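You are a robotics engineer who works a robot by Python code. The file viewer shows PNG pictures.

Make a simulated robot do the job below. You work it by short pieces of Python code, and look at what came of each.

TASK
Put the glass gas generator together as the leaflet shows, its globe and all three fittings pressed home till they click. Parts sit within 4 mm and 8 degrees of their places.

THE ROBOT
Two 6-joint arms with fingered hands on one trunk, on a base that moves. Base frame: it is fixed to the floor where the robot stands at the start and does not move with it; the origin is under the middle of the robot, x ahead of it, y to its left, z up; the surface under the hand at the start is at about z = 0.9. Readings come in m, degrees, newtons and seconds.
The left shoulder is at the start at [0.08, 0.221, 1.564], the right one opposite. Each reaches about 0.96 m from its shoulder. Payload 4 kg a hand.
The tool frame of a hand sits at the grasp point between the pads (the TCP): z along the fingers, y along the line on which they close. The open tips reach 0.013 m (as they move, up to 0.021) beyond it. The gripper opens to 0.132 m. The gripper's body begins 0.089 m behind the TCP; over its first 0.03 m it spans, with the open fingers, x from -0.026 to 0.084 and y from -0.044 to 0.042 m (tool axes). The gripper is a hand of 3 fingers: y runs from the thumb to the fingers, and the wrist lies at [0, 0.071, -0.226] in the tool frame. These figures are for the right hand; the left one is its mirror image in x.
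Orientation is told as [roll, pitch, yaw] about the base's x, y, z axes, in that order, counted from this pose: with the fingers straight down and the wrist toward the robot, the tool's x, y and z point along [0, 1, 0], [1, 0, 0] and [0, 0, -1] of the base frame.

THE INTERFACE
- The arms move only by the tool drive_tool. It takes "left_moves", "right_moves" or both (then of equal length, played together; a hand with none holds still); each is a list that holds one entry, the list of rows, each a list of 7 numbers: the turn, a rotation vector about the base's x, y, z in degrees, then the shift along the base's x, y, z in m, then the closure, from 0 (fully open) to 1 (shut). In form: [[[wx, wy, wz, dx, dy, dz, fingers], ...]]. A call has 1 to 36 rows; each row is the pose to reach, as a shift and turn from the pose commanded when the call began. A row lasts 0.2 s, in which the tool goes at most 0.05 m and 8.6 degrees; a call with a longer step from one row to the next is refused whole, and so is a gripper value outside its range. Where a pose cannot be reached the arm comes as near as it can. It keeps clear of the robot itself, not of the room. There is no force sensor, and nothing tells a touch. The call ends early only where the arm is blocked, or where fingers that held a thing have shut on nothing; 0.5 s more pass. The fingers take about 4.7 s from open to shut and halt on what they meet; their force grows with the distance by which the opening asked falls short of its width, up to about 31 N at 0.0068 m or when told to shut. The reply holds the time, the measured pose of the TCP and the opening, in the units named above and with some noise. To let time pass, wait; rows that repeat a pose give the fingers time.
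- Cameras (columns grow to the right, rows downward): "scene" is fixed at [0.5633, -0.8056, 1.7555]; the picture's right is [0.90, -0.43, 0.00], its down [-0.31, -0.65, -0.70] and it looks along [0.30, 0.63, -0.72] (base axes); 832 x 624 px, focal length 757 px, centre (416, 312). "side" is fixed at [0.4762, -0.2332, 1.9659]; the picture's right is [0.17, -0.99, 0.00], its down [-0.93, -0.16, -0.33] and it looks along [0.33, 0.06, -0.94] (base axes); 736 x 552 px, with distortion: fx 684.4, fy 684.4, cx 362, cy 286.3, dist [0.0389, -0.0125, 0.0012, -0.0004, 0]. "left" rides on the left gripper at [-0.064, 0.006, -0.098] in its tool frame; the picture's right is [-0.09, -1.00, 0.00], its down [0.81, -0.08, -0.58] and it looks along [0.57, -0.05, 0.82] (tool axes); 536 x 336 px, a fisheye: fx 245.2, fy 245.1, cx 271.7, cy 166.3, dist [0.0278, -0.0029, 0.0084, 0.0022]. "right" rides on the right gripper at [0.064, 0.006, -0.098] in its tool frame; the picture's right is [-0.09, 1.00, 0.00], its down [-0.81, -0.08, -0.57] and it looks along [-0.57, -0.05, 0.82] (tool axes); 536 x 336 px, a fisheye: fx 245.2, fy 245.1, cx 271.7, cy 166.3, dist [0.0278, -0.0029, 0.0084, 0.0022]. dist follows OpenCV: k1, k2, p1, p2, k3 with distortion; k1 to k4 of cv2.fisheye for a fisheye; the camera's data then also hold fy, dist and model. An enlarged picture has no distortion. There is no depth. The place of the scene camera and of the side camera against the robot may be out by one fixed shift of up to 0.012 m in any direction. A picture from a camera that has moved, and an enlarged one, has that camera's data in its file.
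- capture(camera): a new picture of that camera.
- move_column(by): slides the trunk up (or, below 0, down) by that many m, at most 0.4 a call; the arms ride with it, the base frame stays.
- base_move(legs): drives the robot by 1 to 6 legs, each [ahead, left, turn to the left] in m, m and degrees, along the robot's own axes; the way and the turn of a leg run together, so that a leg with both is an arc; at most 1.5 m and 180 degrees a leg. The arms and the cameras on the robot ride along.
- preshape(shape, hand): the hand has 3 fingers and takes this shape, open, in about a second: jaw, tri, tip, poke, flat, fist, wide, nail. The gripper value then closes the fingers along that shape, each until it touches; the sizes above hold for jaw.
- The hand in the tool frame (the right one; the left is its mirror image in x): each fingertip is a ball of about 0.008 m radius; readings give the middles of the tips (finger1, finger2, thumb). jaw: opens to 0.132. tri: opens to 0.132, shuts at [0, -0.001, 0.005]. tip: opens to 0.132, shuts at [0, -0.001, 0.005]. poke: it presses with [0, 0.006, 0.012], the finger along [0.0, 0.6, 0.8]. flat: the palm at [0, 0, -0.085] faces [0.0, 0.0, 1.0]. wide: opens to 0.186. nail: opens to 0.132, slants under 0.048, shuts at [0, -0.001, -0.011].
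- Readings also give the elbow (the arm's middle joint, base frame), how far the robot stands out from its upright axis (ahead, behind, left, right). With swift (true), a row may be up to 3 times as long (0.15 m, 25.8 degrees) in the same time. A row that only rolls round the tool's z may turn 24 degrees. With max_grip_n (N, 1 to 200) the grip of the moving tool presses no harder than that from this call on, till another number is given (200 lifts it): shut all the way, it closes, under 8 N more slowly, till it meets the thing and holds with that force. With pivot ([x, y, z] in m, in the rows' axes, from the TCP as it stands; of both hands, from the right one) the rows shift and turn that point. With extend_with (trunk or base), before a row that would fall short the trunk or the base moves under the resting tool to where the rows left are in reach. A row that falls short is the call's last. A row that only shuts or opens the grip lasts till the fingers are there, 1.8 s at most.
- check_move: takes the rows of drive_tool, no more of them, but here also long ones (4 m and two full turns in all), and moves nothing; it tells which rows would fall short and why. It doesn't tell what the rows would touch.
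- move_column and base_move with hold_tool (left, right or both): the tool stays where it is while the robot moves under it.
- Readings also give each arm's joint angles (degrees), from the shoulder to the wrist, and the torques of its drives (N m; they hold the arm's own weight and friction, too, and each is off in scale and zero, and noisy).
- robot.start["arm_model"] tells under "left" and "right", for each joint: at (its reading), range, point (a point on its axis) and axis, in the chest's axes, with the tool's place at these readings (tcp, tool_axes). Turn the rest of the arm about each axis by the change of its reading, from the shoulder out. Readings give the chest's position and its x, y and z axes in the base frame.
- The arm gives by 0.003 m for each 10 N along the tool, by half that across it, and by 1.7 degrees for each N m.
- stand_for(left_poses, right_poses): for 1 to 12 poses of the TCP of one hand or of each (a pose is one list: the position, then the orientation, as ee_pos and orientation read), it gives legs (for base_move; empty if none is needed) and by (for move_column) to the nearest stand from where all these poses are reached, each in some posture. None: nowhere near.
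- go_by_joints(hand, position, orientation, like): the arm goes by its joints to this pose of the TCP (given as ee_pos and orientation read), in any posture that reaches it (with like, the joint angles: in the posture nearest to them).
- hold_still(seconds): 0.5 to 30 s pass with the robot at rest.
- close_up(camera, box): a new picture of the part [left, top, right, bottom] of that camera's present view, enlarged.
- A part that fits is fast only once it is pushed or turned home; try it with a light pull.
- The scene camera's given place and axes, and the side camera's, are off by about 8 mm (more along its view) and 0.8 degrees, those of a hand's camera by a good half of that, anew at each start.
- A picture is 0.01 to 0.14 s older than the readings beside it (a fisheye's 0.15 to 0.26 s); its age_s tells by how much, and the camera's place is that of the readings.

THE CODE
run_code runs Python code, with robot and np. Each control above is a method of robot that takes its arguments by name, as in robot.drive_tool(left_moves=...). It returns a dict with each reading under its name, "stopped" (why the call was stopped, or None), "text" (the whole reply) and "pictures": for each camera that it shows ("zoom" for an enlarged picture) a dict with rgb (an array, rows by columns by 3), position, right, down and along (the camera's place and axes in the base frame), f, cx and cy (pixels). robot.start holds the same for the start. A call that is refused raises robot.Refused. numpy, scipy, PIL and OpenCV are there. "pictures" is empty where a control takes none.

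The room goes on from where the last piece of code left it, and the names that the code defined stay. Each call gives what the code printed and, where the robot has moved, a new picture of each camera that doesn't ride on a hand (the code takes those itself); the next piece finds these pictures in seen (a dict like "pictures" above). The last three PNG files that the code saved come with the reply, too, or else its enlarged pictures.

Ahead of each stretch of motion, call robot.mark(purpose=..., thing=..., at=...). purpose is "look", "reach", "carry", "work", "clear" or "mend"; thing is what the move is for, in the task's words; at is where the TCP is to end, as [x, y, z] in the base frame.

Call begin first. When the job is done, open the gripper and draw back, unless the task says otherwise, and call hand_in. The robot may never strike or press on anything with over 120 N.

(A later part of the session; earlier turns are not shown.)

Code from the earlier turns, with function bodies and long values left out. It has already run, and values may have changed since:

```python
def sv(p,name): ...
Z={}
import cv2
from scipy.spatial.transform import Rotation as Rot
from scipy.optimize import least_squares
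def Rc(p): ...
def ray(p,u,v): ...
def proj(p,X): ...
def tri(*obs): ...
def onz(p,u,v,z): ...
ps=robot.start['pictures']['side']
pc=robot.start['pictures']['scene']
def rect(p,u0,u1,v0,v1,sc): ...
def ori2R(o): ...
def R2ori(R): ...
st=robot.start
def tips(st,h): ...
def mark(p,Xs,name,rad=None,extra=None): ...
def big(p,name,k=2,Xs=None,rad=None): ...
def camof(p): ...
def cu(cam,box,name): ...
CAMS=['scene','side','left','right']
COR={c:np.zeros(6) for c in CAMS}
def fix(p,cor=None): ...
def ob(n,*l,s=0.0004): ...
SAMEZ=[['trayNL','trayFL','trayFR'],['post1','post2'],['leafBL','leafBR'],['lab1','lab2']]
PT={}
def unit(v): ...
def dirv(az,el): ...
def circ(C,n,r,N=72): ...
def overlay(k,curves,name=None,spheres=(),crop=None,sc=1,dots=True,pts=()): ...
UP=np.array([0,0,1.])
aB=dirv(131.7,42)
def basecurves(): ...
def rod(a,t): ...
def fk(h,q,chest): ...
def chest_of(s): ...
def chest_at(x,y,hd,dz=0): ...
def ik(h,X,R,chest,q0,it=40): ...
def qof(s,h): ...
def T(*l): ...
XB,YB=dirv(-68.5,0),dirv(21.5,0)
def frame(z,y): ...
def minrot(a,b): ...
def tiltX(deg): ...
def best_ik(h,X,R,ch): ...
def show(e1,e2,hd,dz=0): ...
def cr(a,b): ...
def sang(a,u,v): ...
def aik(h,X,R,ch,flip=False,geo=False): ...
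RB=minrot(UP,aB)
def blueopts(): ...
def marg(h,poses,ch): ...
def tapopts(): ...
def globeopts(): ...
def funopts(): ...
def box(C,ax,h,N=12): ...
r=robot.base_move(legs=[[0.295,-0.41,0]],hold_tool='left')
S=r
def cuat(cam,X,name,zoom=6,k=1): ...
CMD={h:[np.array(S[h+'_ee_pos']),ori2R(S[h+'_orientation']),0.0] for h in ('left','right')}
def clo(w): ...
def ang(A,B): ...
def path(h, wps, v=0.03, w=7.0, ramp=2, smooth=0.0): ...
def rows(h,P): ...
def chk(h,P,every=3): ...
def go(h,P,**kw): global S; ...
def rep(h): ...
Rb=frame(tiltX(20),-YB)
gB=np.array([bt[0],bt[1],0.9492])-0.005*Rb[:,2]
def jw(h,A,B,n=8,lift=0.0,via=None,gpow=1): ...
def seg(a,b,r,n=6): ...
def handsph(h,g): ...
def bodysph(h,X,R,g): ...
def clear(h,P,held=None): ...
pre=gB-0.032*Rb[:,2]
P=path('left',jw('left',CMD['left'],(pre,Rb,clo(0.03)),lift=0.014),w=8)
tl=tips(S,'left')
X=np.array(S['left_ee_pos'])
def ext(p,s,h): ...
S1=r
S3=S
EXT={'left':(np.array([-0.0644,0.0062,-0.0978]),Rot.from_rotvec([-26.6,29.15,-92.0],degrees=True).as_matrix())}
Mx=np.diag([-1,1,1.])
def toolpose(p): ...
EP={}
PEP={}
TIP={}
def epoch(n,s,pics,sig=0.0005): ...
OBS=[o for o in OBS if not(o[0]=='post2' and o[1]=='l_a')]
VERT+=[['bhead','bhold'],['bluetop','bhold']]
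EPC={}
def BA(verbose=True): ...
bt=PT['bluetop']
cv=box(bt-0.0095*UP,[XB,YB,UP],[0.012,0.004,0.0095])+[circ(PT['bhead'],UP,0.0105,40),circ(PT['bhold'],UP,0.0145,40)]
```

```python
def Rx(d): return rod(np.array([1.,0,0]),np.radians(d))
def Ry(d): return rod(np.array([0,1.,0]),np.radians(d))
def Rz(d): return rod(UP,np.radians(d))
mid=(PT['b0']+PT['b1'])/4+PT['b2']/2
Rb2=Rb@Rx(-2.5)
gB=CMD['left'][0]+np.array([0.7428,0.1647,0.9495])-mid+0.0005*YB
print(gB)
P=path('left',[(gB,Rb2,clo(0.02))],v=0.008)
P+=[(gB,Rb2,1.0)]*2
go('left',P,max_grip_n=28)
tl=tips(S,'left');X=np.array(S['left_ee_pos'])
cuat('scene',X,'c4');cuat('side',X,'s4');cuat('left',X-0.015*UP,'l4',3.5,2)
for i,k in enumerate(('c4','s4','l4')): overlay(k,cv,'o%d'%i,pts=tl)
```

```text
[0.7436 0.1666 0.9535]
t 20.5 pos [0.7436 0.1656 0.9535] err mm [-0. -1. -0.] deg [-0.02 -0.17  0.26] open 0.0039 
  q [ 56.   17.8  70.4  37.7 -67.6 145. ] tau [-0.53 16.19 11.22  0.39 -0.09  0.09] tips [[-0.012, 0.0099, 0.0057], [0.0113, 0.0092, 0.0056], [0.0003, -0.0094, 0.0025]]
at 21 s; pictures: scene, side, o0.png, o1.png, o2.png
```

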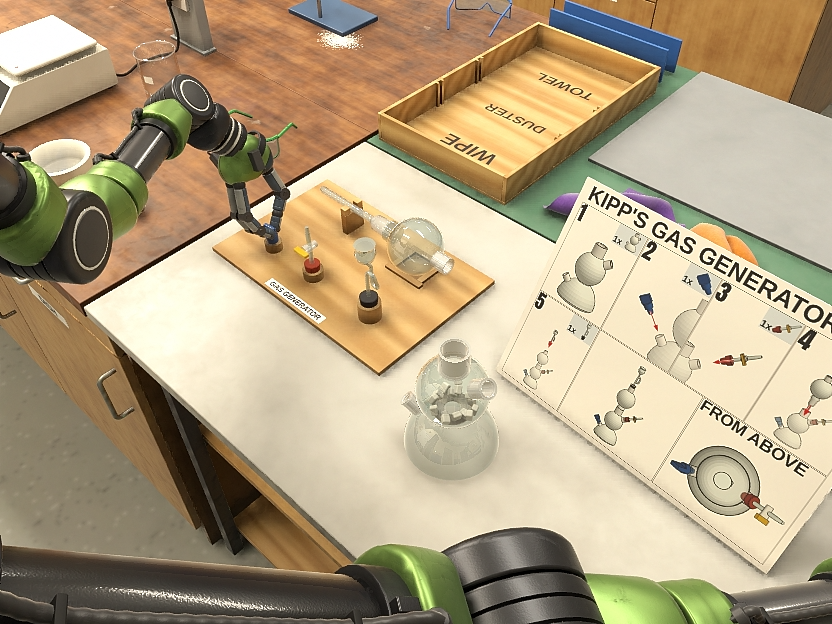

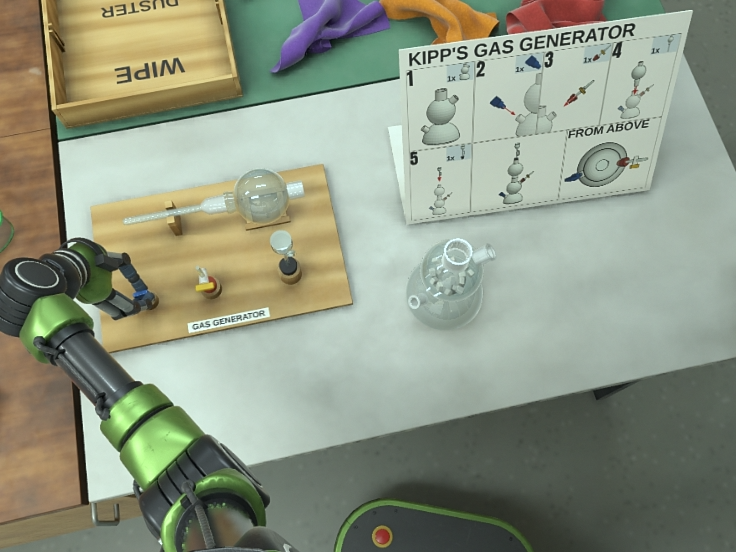

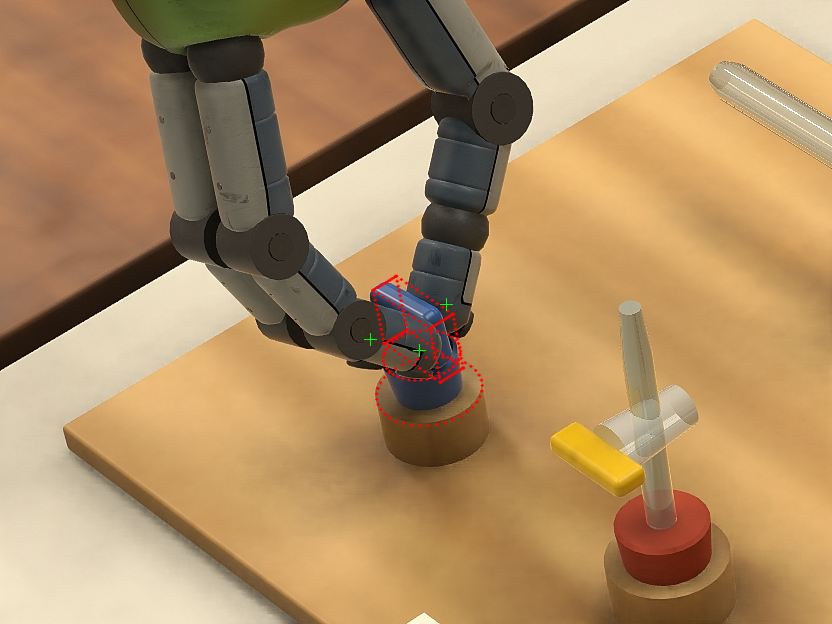

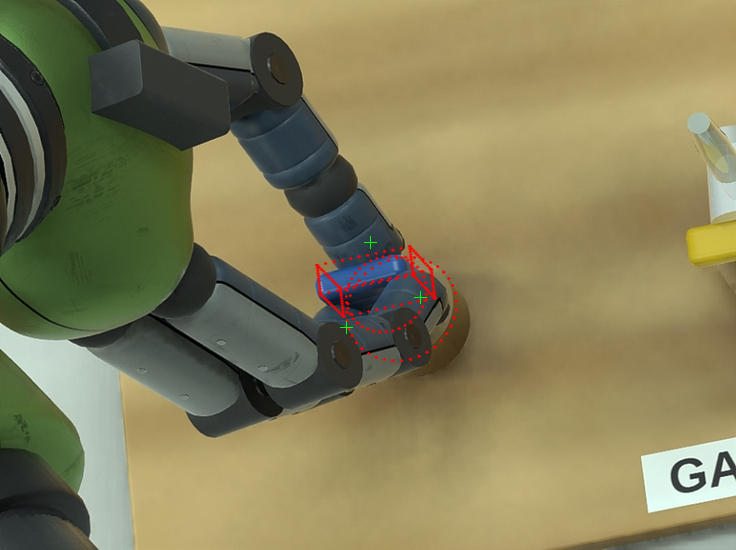

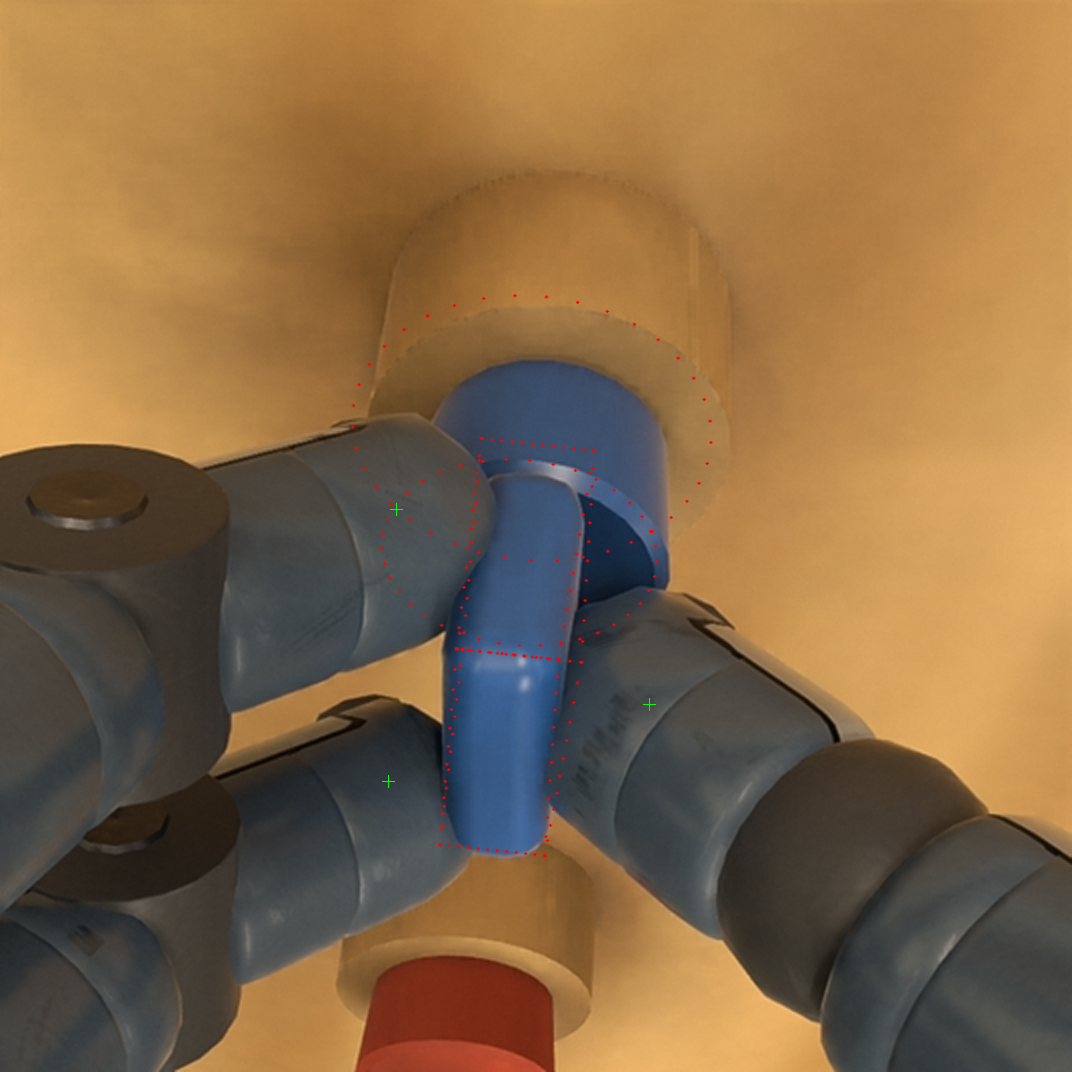

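```python
mT,mB,mN=PT['sneck'].copy(),PT['lneck'].copy(),PT['neck'].copy();ball=PT['ball']+[0,0,0.0005]
oB_t=Rb2.T@(PT['bhold']-gB)
Rins=RB@Rb2
Xpre=mB+0.03*aB-Rins@oB_t
up=(gB+0.03*UP,Rb2,1.0)
P=path('left',[(gB+0.018*UP,Rb2,1.0)],v=0.008,ramp=1)
sv_=list(CMD['left']);CMD['left']=list(P[-1])
P+=path('left',[up]+jw('left',up,(Xpre+0.02*aB,Rins,1.0),via=-0.075*YB+0.035*UP)+[(Xpre,Rins,1.0)],v=0.03)
CMD['left']=sv_
held=seg(oB_t+Rb2.T@UP*0.02,oB_t-Rb2.T@UP*0.006,0.011,3)
chk('left',P);clear('left',P,held)
```

```text
21 rows
0 [0.7436 0.1666 0.9563] [  20.   -2. -159.] 1.0 [ 55.  18.  70.  37. -67. 145.]
3 [0.7436 0.1666 0.9715] [  20.   -2. -159.] 1.0 [ 55.  18.  73.  37. -70. 147.]
6 [0.7227 0.124  0.9974] [  24.    1. -161.] 1.0 [ 57.  10.  86.  41. -75. 149.]
9 [0.6924 0.0427 1.0194] [  31.    6. -162.] 1.0 [ 58.  -2. 101.  51. -79. 150.]
12 [ 0.6808 -0.0431  1.0333] [  41.   11. -162.] 1.0 [ 57. -12. 108.  61. -77. 150.]
15 [ 0.6989 -0.1298  1.0334] [  53.   14. -159.] 1.0 [ 49. -19. 108.  72. -68. 149.]
18 [ 0.7479 -0.2009  1.016 ] [  64.   14. -155.] 1.0 [ 33. -19.  98.  86. -51. 146.]
20 [ 0.7648 -0.2196  1.0019] [  66.   14. -154.] 1.0 [ 28. -17.  93.  91. -46. 143.]
every row is in reach
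left fingertips at the last pose, as now bent (base frame): [[0.758, -0.223, 0.987], [0.758, -0.233, 1.008], [0.773, -0.218, 1.003]]
{'tap': (0.036, 7), 'funnel': (0.074, 20), 'globe': (0.077, 0), 'base': (0.04, 20), 'leaflet': (0.184, 20), 'arm': (0.296, 15), 'table': (0.029, 0), 'held-tap': (0.03, 7), 'held-funnel': (0.105, 12), 'held-globe': (0.106, 0), 'held-base': (0.014, 20), 'held-leaflet': (0.167, 20), 'held-arm': (0.446, 20), 'held-table': (0.002, 0)}
at 21 s; pictures: scene, side
```

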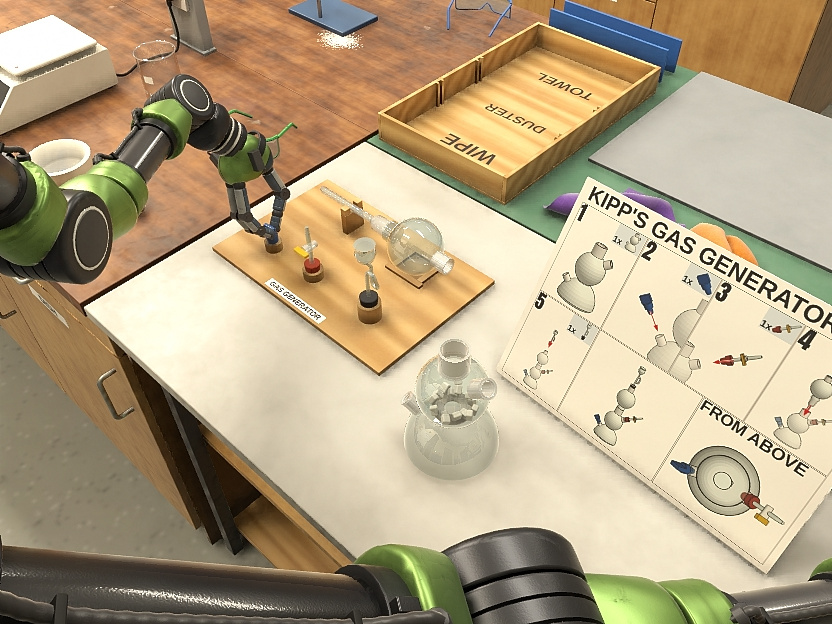

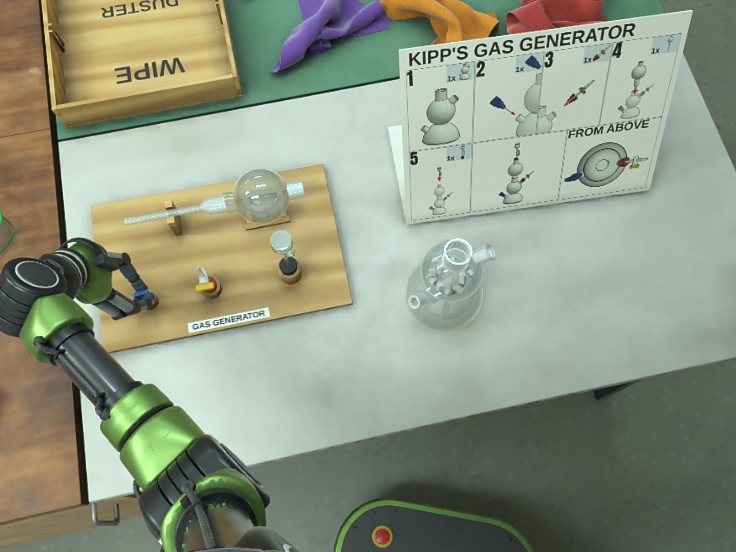

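```python
robot.mark(purpose='carry',thing='blue stopper',at=(mB-Rins@oB_t).tolist())
go('left',P)
def look(X,n,zl=3.5):
    cuat('scene',X,'c'+n);cuat('side',X,'s'+n);cuat('left',X,'l'+n,zl,2)
look(mB+0.02*aB,'5');S5=S
def bluecurves(O,R):
    a=R[:,2];return box(O+0.022*a,list(R.T),[0.012,0.0036,0.0095],8)+[circ(O+0.0125*a,a,0.0105,36),circ(O,a,0.009,36),circ(O-0.014*a,a,0.0042,16)]
RO=np.stack([XB,YB,UP],1)
def lneckcurves(): return [circ(mB,aB,0.0108,40),circ(mB,aB,0.0075,30),circ(mB-0.023*aB,aB,0.0102,40)]
cv=bluecurves(mB+0.03*aB,RB@RO)+lneckcurves()
overlay('c5',cv,'o0',crop=[216,112,616,472],sc=2.5);overlay('s5',cv,'o1',crop=[168,125,568,425],sc=2.5);overlay('l5',cv,'o2');
```

```text
t 26.0 pos [ 0.764  -0.2211  1.0008] err mm [-0.8 -1.5 -1.1] deg [ 0.03  0.18 -0.19] open 0.0038 
  q [ 28.6 -17.4  93.6  90.8 -46.8 142.7] tau [ 0.6   4.28 10.75  0.71 -0.39  0.13] tips [[-0.0121, 0.0105, 0.005], [0.0113, 0.0092, 0.0056], [0.0004, -0.0096, 0.0034]]
at 26 s; pictures: scene, side, o0.png, o1.png, o2.png
```

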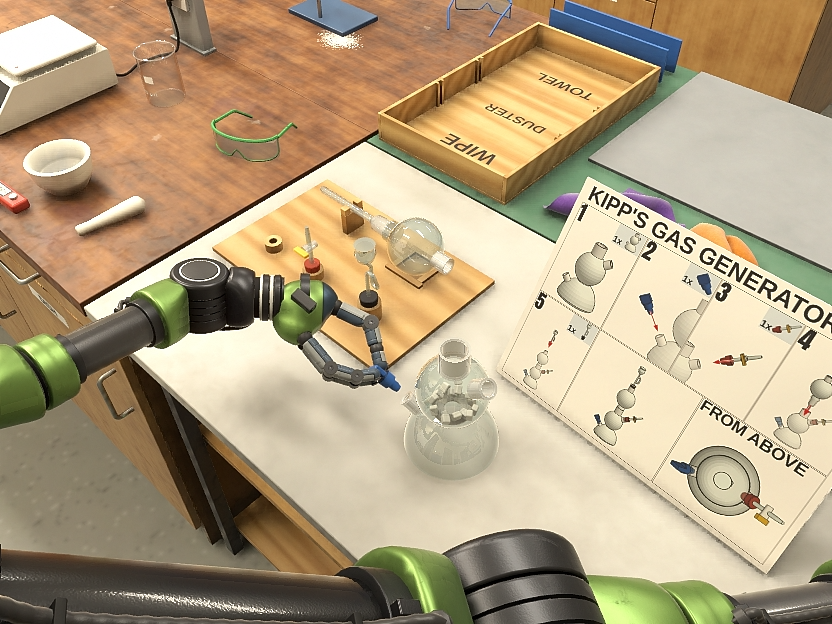

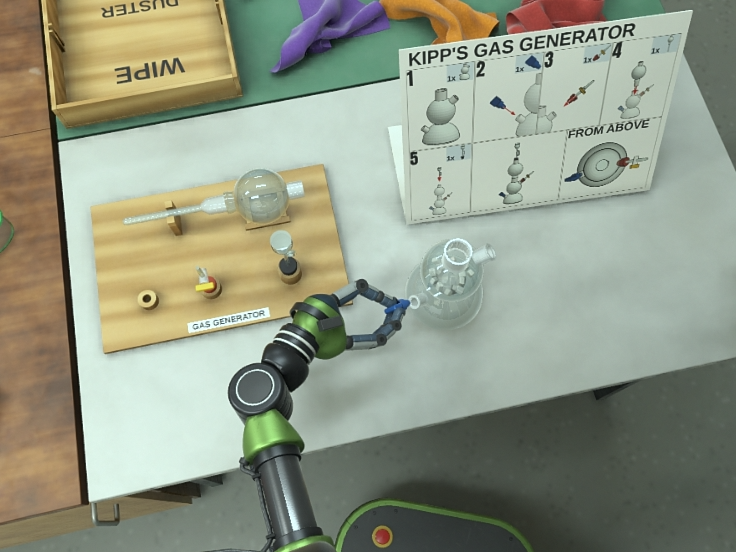

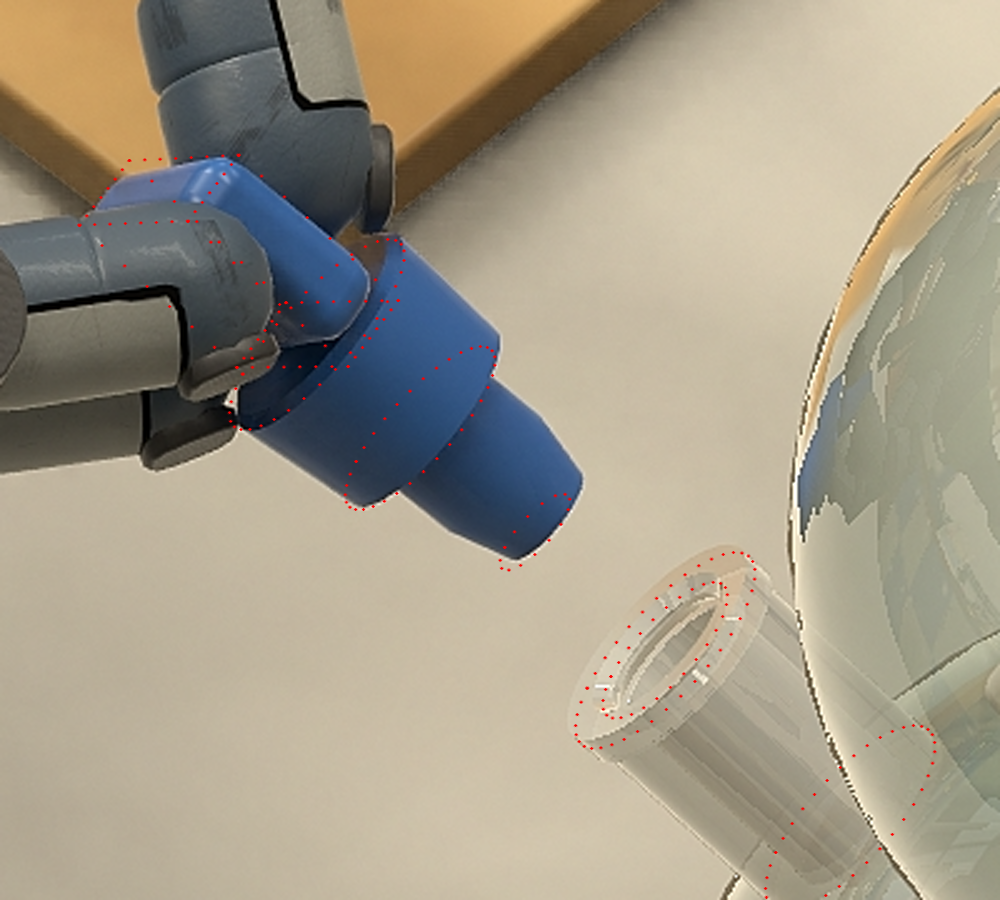

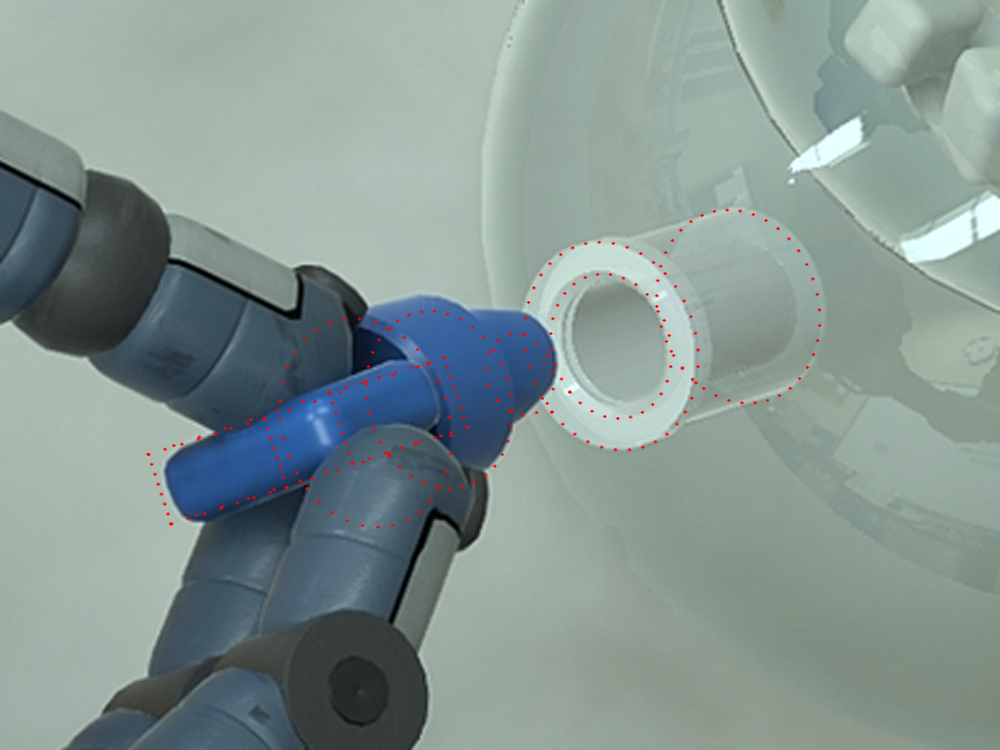

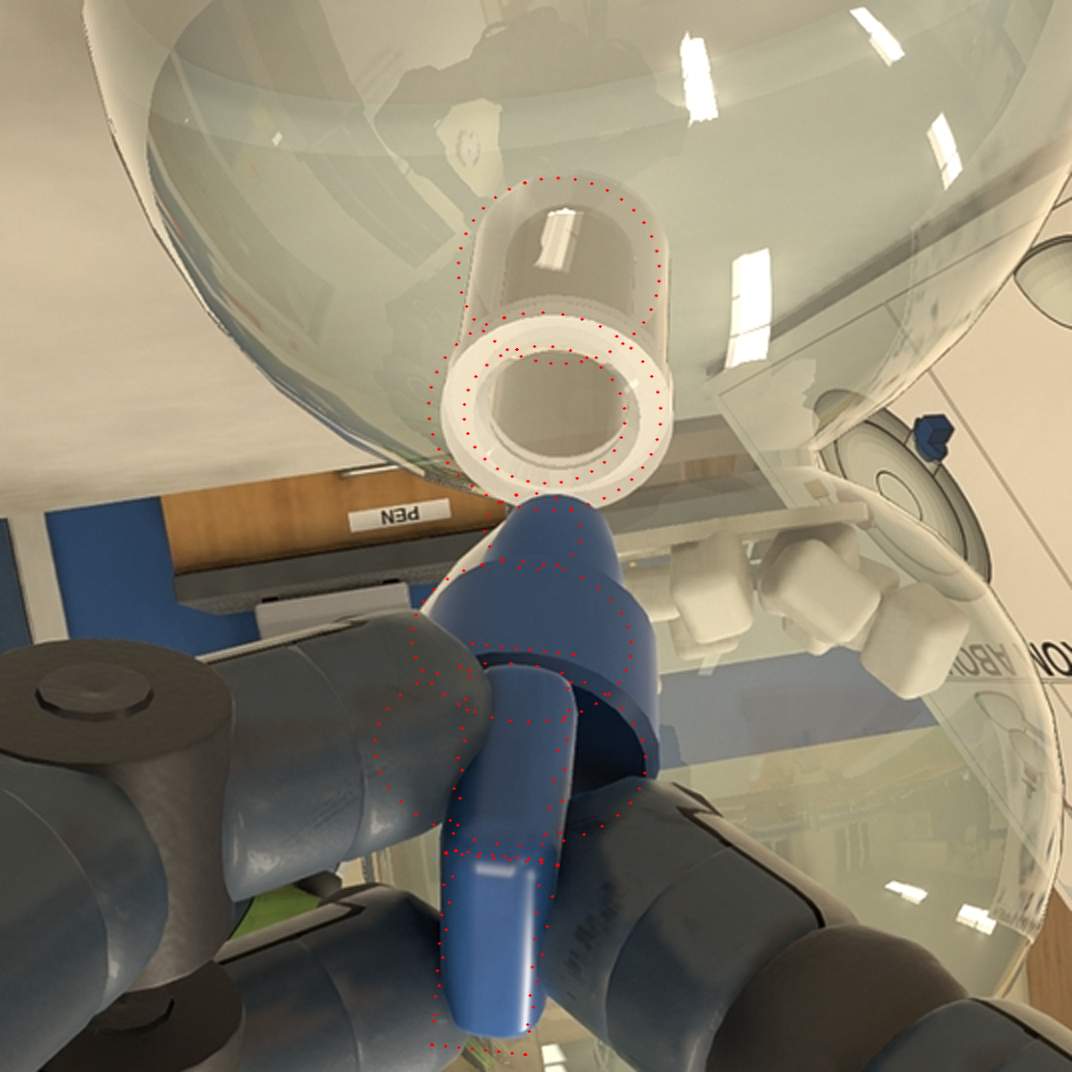

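```python
t_=dirv(41.7,0)
Rins2=minrot(aB-0.036*t_,aB)@Rins
X0=CMD['left'][0].copy()
P=path('left',[(X0-0.008*aB,Rins2,1.0),(X0-0.026*aB,Rins2,1.0)],v=0.004)
go('left',P)
XhomeB=X0-0.030*aB
def shift(k0,k1,X,rad=60):
    p0,p1=fix(k0),fix(k1);u0=proj(p0,X)[0];u1=proj(p1,X)[0];s=p1['f']/p0['f']
    def patch(p,u,sc,r):
        g=np.arange(-r,r+1)*sc;U,V=np.meshgrid(u[0]+g,u[1]+g);im=cv2.remap(p['rgb'].astype(np.float32).mean(2),U.astype(np.float32),V.astype(np.float32),cv2.INTER_LINEAR,borderMode=cv2.BORDER_REPLICATE)
        return cv2.GaussianBlur(im,(0,0),1)-cv2.GaussianBlur(im,(0,0),6)
    m=cv2.matchTemplate(patch(p1,u1,s,rad+50),patch(p0,u0,1,rad),cv2.TM_CCOEFF_NORMED);j,i=np.unravel_index(m.argmax(),m.shape)
    d=np.array([i,j],float)
    if 0<i<100 and 0<j<100: d+=[0.5*(m[j,i-1]-m[j,i+1])/(m[j,i-1]-2*m[j,i]+m[j,i+1]),0.5*(m[j-1,i]-m[j+1,i])/(m[j-1,i]-2*m[j,i]+m[j+1,i])]
    return np.round((d-50)*((X-p0['position'])@p0['along'])/p0['f']*1000,2),round(float(m.max()),2)
def basemoved():
    X=np.array([0.834,-0.301,0.985]);cuat('scene',X,'cb');cuat('side',X,'sb');print('base shift mm: scene',shift('c_b1','cb',X,90),'side',shift('s_b1','sb',X,90))
basemoved()
look(mB+0.005*aB,'6')
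cv=bluecurves(mB+0.004*aB,RB@RO)+lneckcurves()
def three(n,cv):
    overlay('c'+n,cv,'o0',crop=[216,132,616,472],sc=2.3);overlay('s'+n,cv,'o1',crop=[168,125,568,425],sc=2.3);overlay('l'+n,cv,'o2',crop=[136,136,936,936])
three('6',cv)
```

```text
t 28.1 pos [ 0.7764 -0.2342  0.9848] err mm [-1.3 -0.2  0.3] deg [ 0.05  0.16 -0.15] open 0.0036 
  q [ 25.3 -14.9  88.8  92.6 -45.1 141.4] tau [-0.34  4.75 10.56  0.68 -0.32  0.08] tips [[-0.0121, 0.0088, 0.005], [0.0118, 0.0086, 0.005], [0.0004, -0.0096, 0.0034]]
base shift mm: scene (array([0.01, 0.01]), 0.94) side (array([ 0.03, -0.  ]), 0.92)
at 28 s; pictures: scene, side, o0.png, o1.png, o2.png
```

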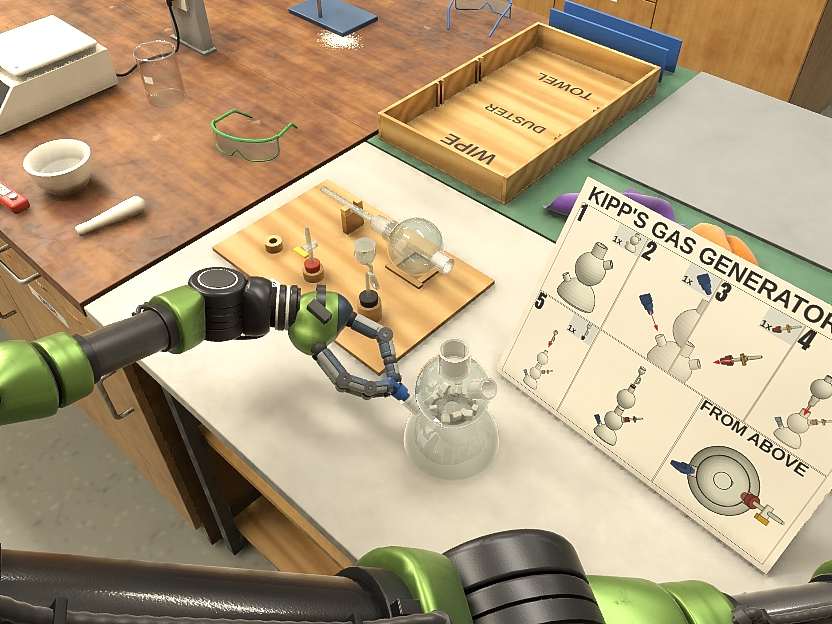

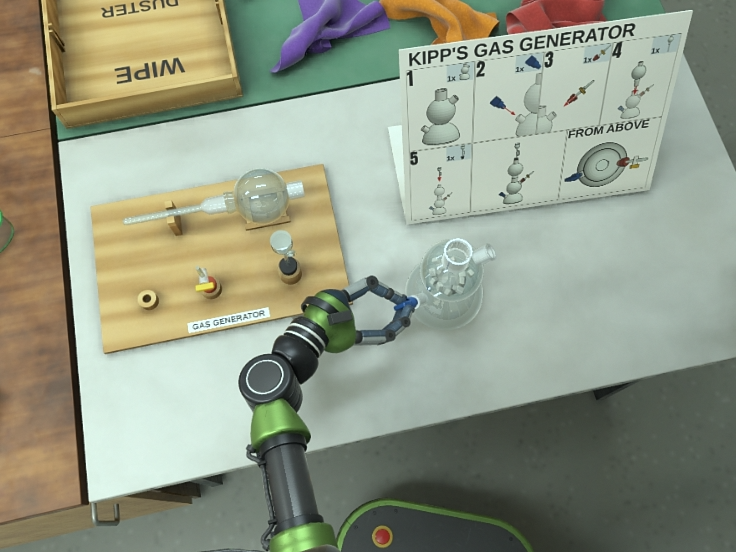

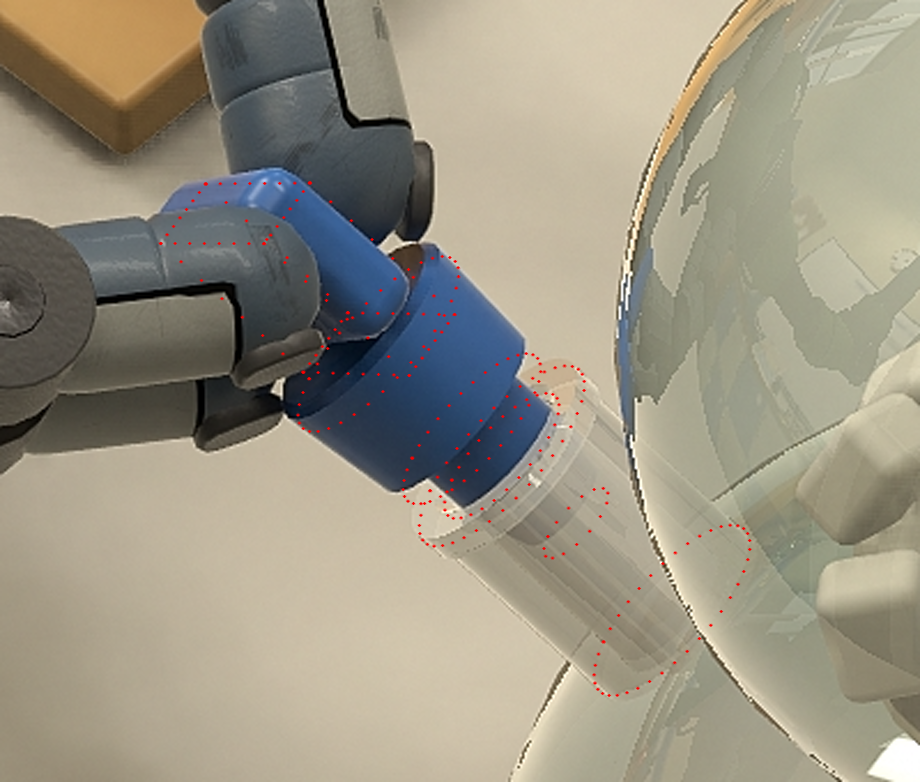

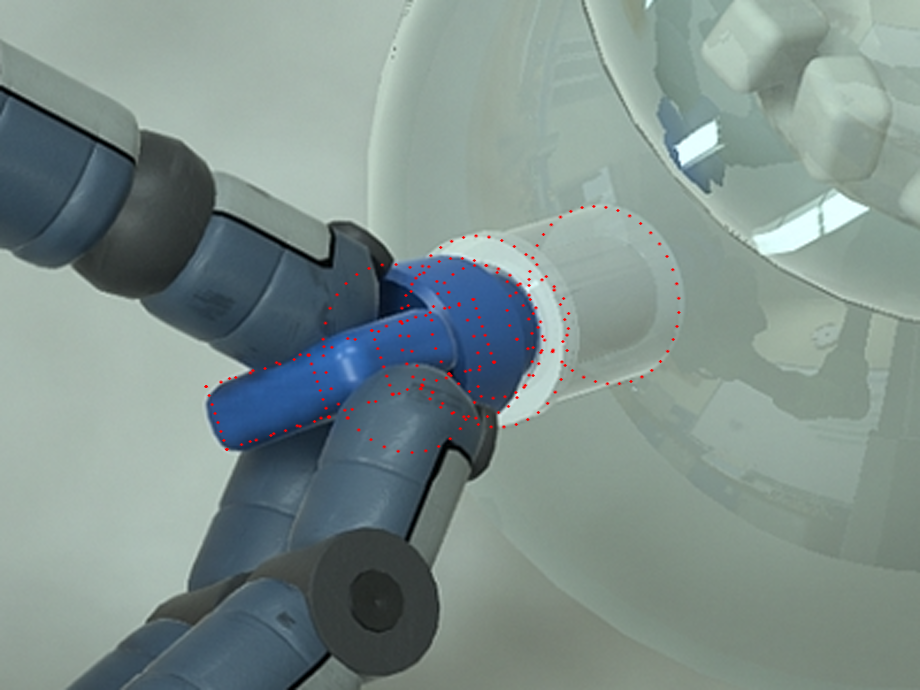

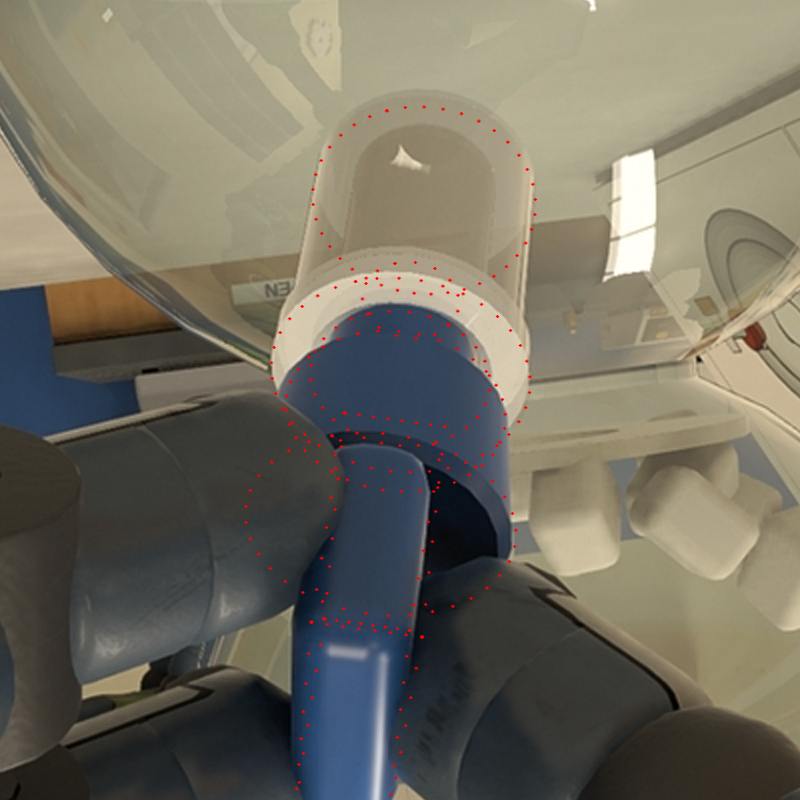

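```python
X1=CMD['left'][0]-0.0072*aB
robot.mark(purpose='work',thing='blue stopper',at=X1.tolist())
go('left',path('left',[(X1,Rins2,1.0)],v=0.0018))
basemoved();look(mB+0.005*aB,'7');three('7',bluecurves(mB,RB@RO)[12:]+lneckcurves()[:1])
```

```text
t 29.3 pos [ 0.7801 -0.2369  0.9824] err mm [-1.1  1.1  2.7] deg [ 0.09  0.07 -0.15] open 0.0041 
  q [ 24.3 -14.4  87.7  93.5 -44.2 140.4] tau [-0.46  4.65  8.45  0.05  0.11 -0.18] tips [[-0.0121, 0.0088, 0.005], [0.0118, 0.0086, 0.005], [0.0004, -0.0096, 0.0034]]
base shift mm: scene (array([0.01, 0.  ]), 0.94) side (array([ 0.02, -0.01]), 0.93)
at 29 s; pictures: scene, side, o0.png, o1.png, o2.png
```

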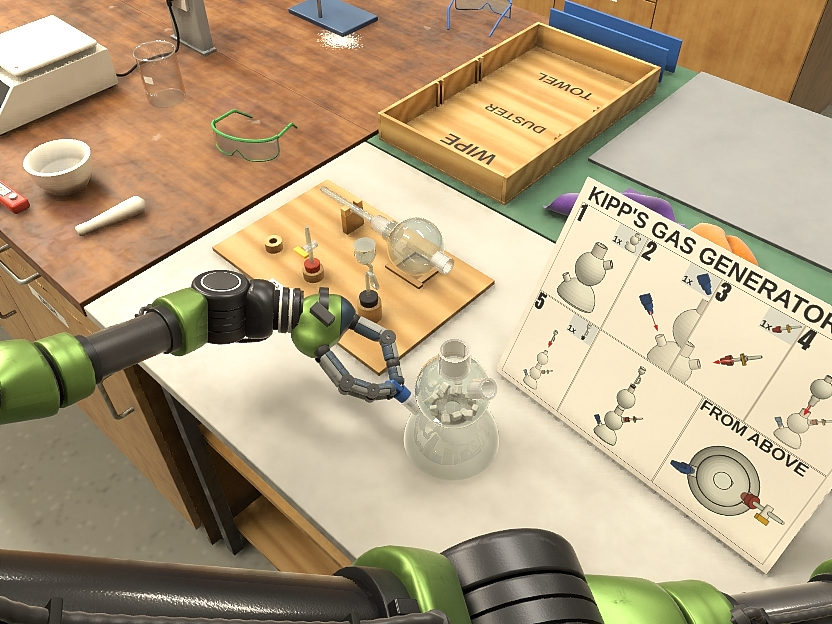

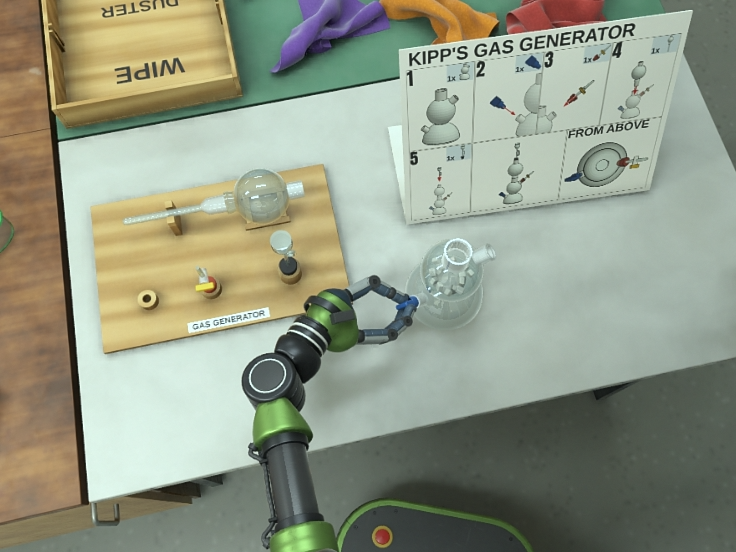

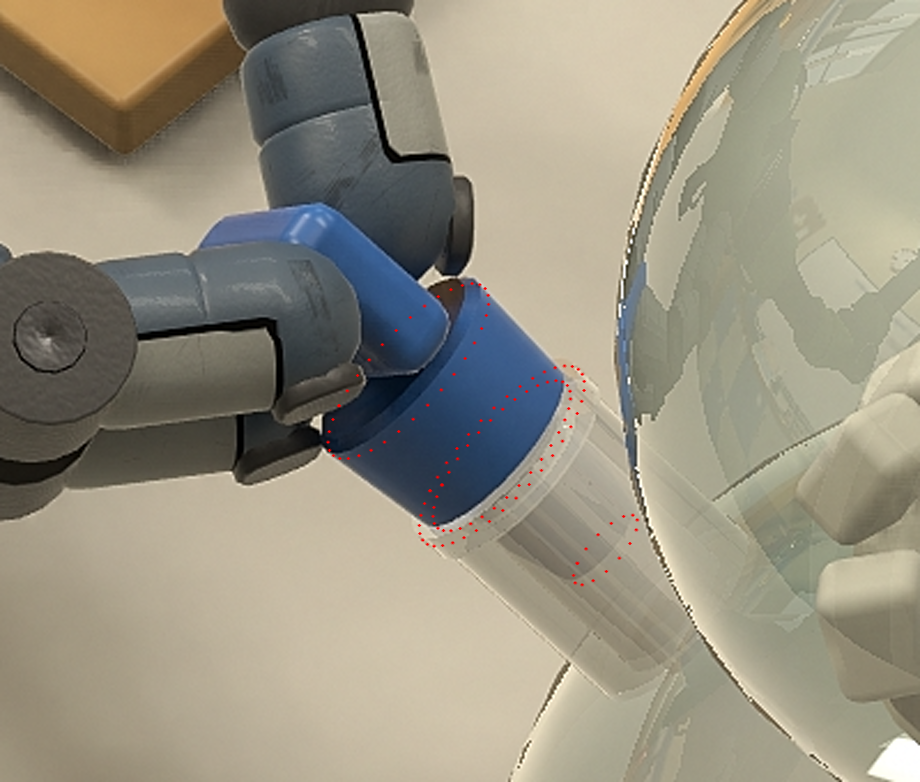

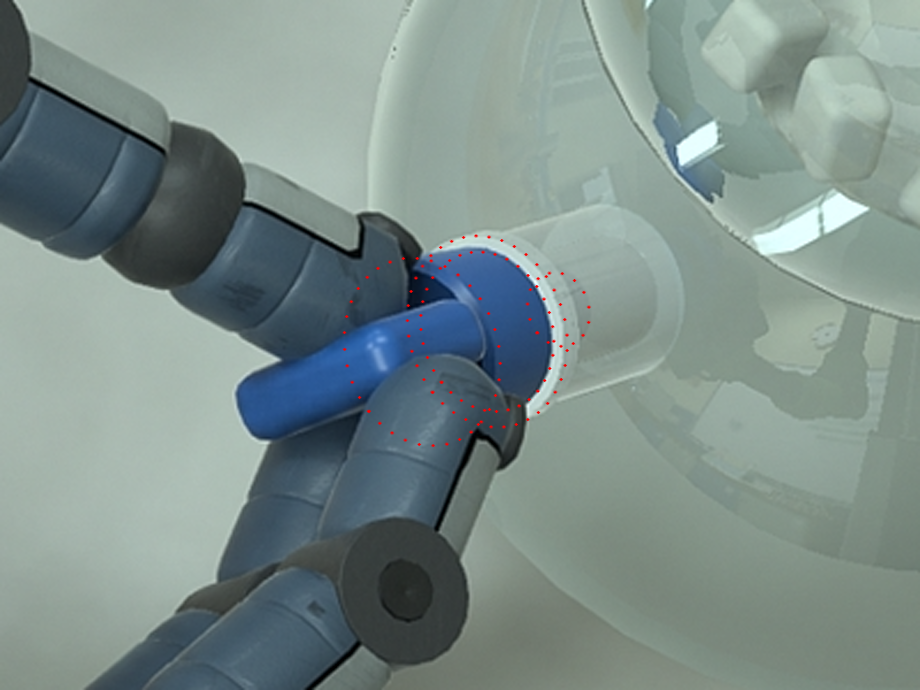

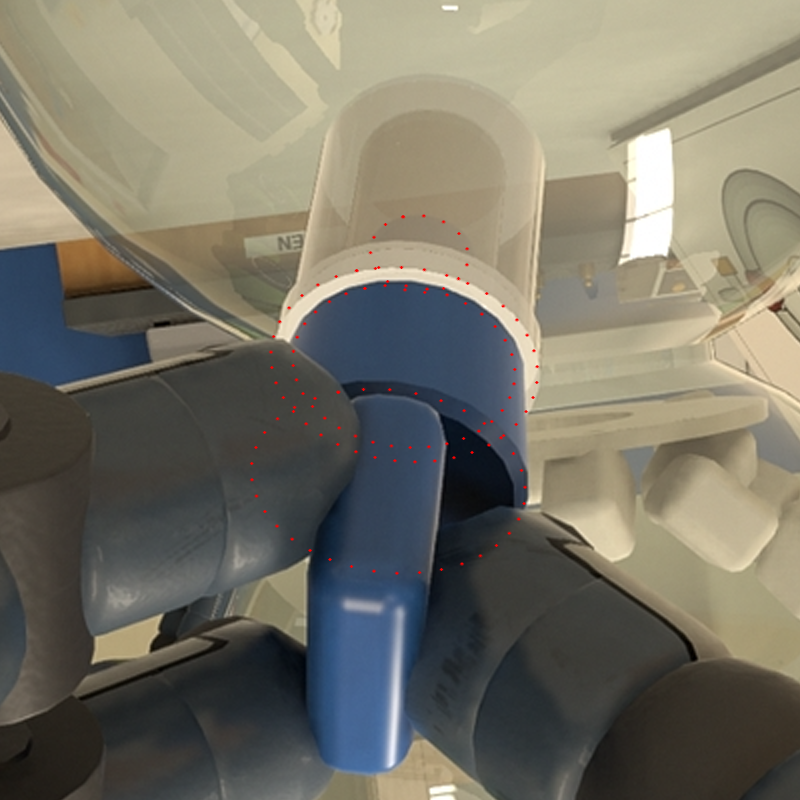

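```python
X1=CMD['left'][0]-0.003*aB
robot.mark(purpose='work',thing='blue stopper',at=X1.tolist())
go('left',path('left',[(X1,Rins2,1.0)],v=0.0015))
basemoved();look(mB+0.005*aB,'8');three('8',bluecurves(mB,RB@RO)[12:]+lneckcurves()[:1])
print('stopper shift',shift('c7','c8',mB+0.013*aB,35),shift('s7','s8',mB+0.025*aB,30))
```

```text
t 30.4 pos [ 0.7803 -0.2358  0.9826] err mm [-2.4  3.9  4.9] deg [ 0.    0.03 -0.27] open 0.0041 
  q [ 24.1 -14.1  87.4  93.7 -44.1 140.3] tau [ 0.09  3.99  6.54 -0.58  0.31 -0.49] tips [[-0.0121, 0.0088, 0.005], [0.0118, 0.0086, 0.005], [0.0004, -0.0096, 0.0034]]
base shift mm: scene (array([1.05, 0.07]), 0.93) side (array([ 0.67, -0.79]), 0.91)
stopper shift (array([ 1.27, -0.24]), 0.83) (array([ 0.44, -1.23]), 0.95)
at 30 s; pictures: scene, side, o0.png, o1.png, o2.png
```

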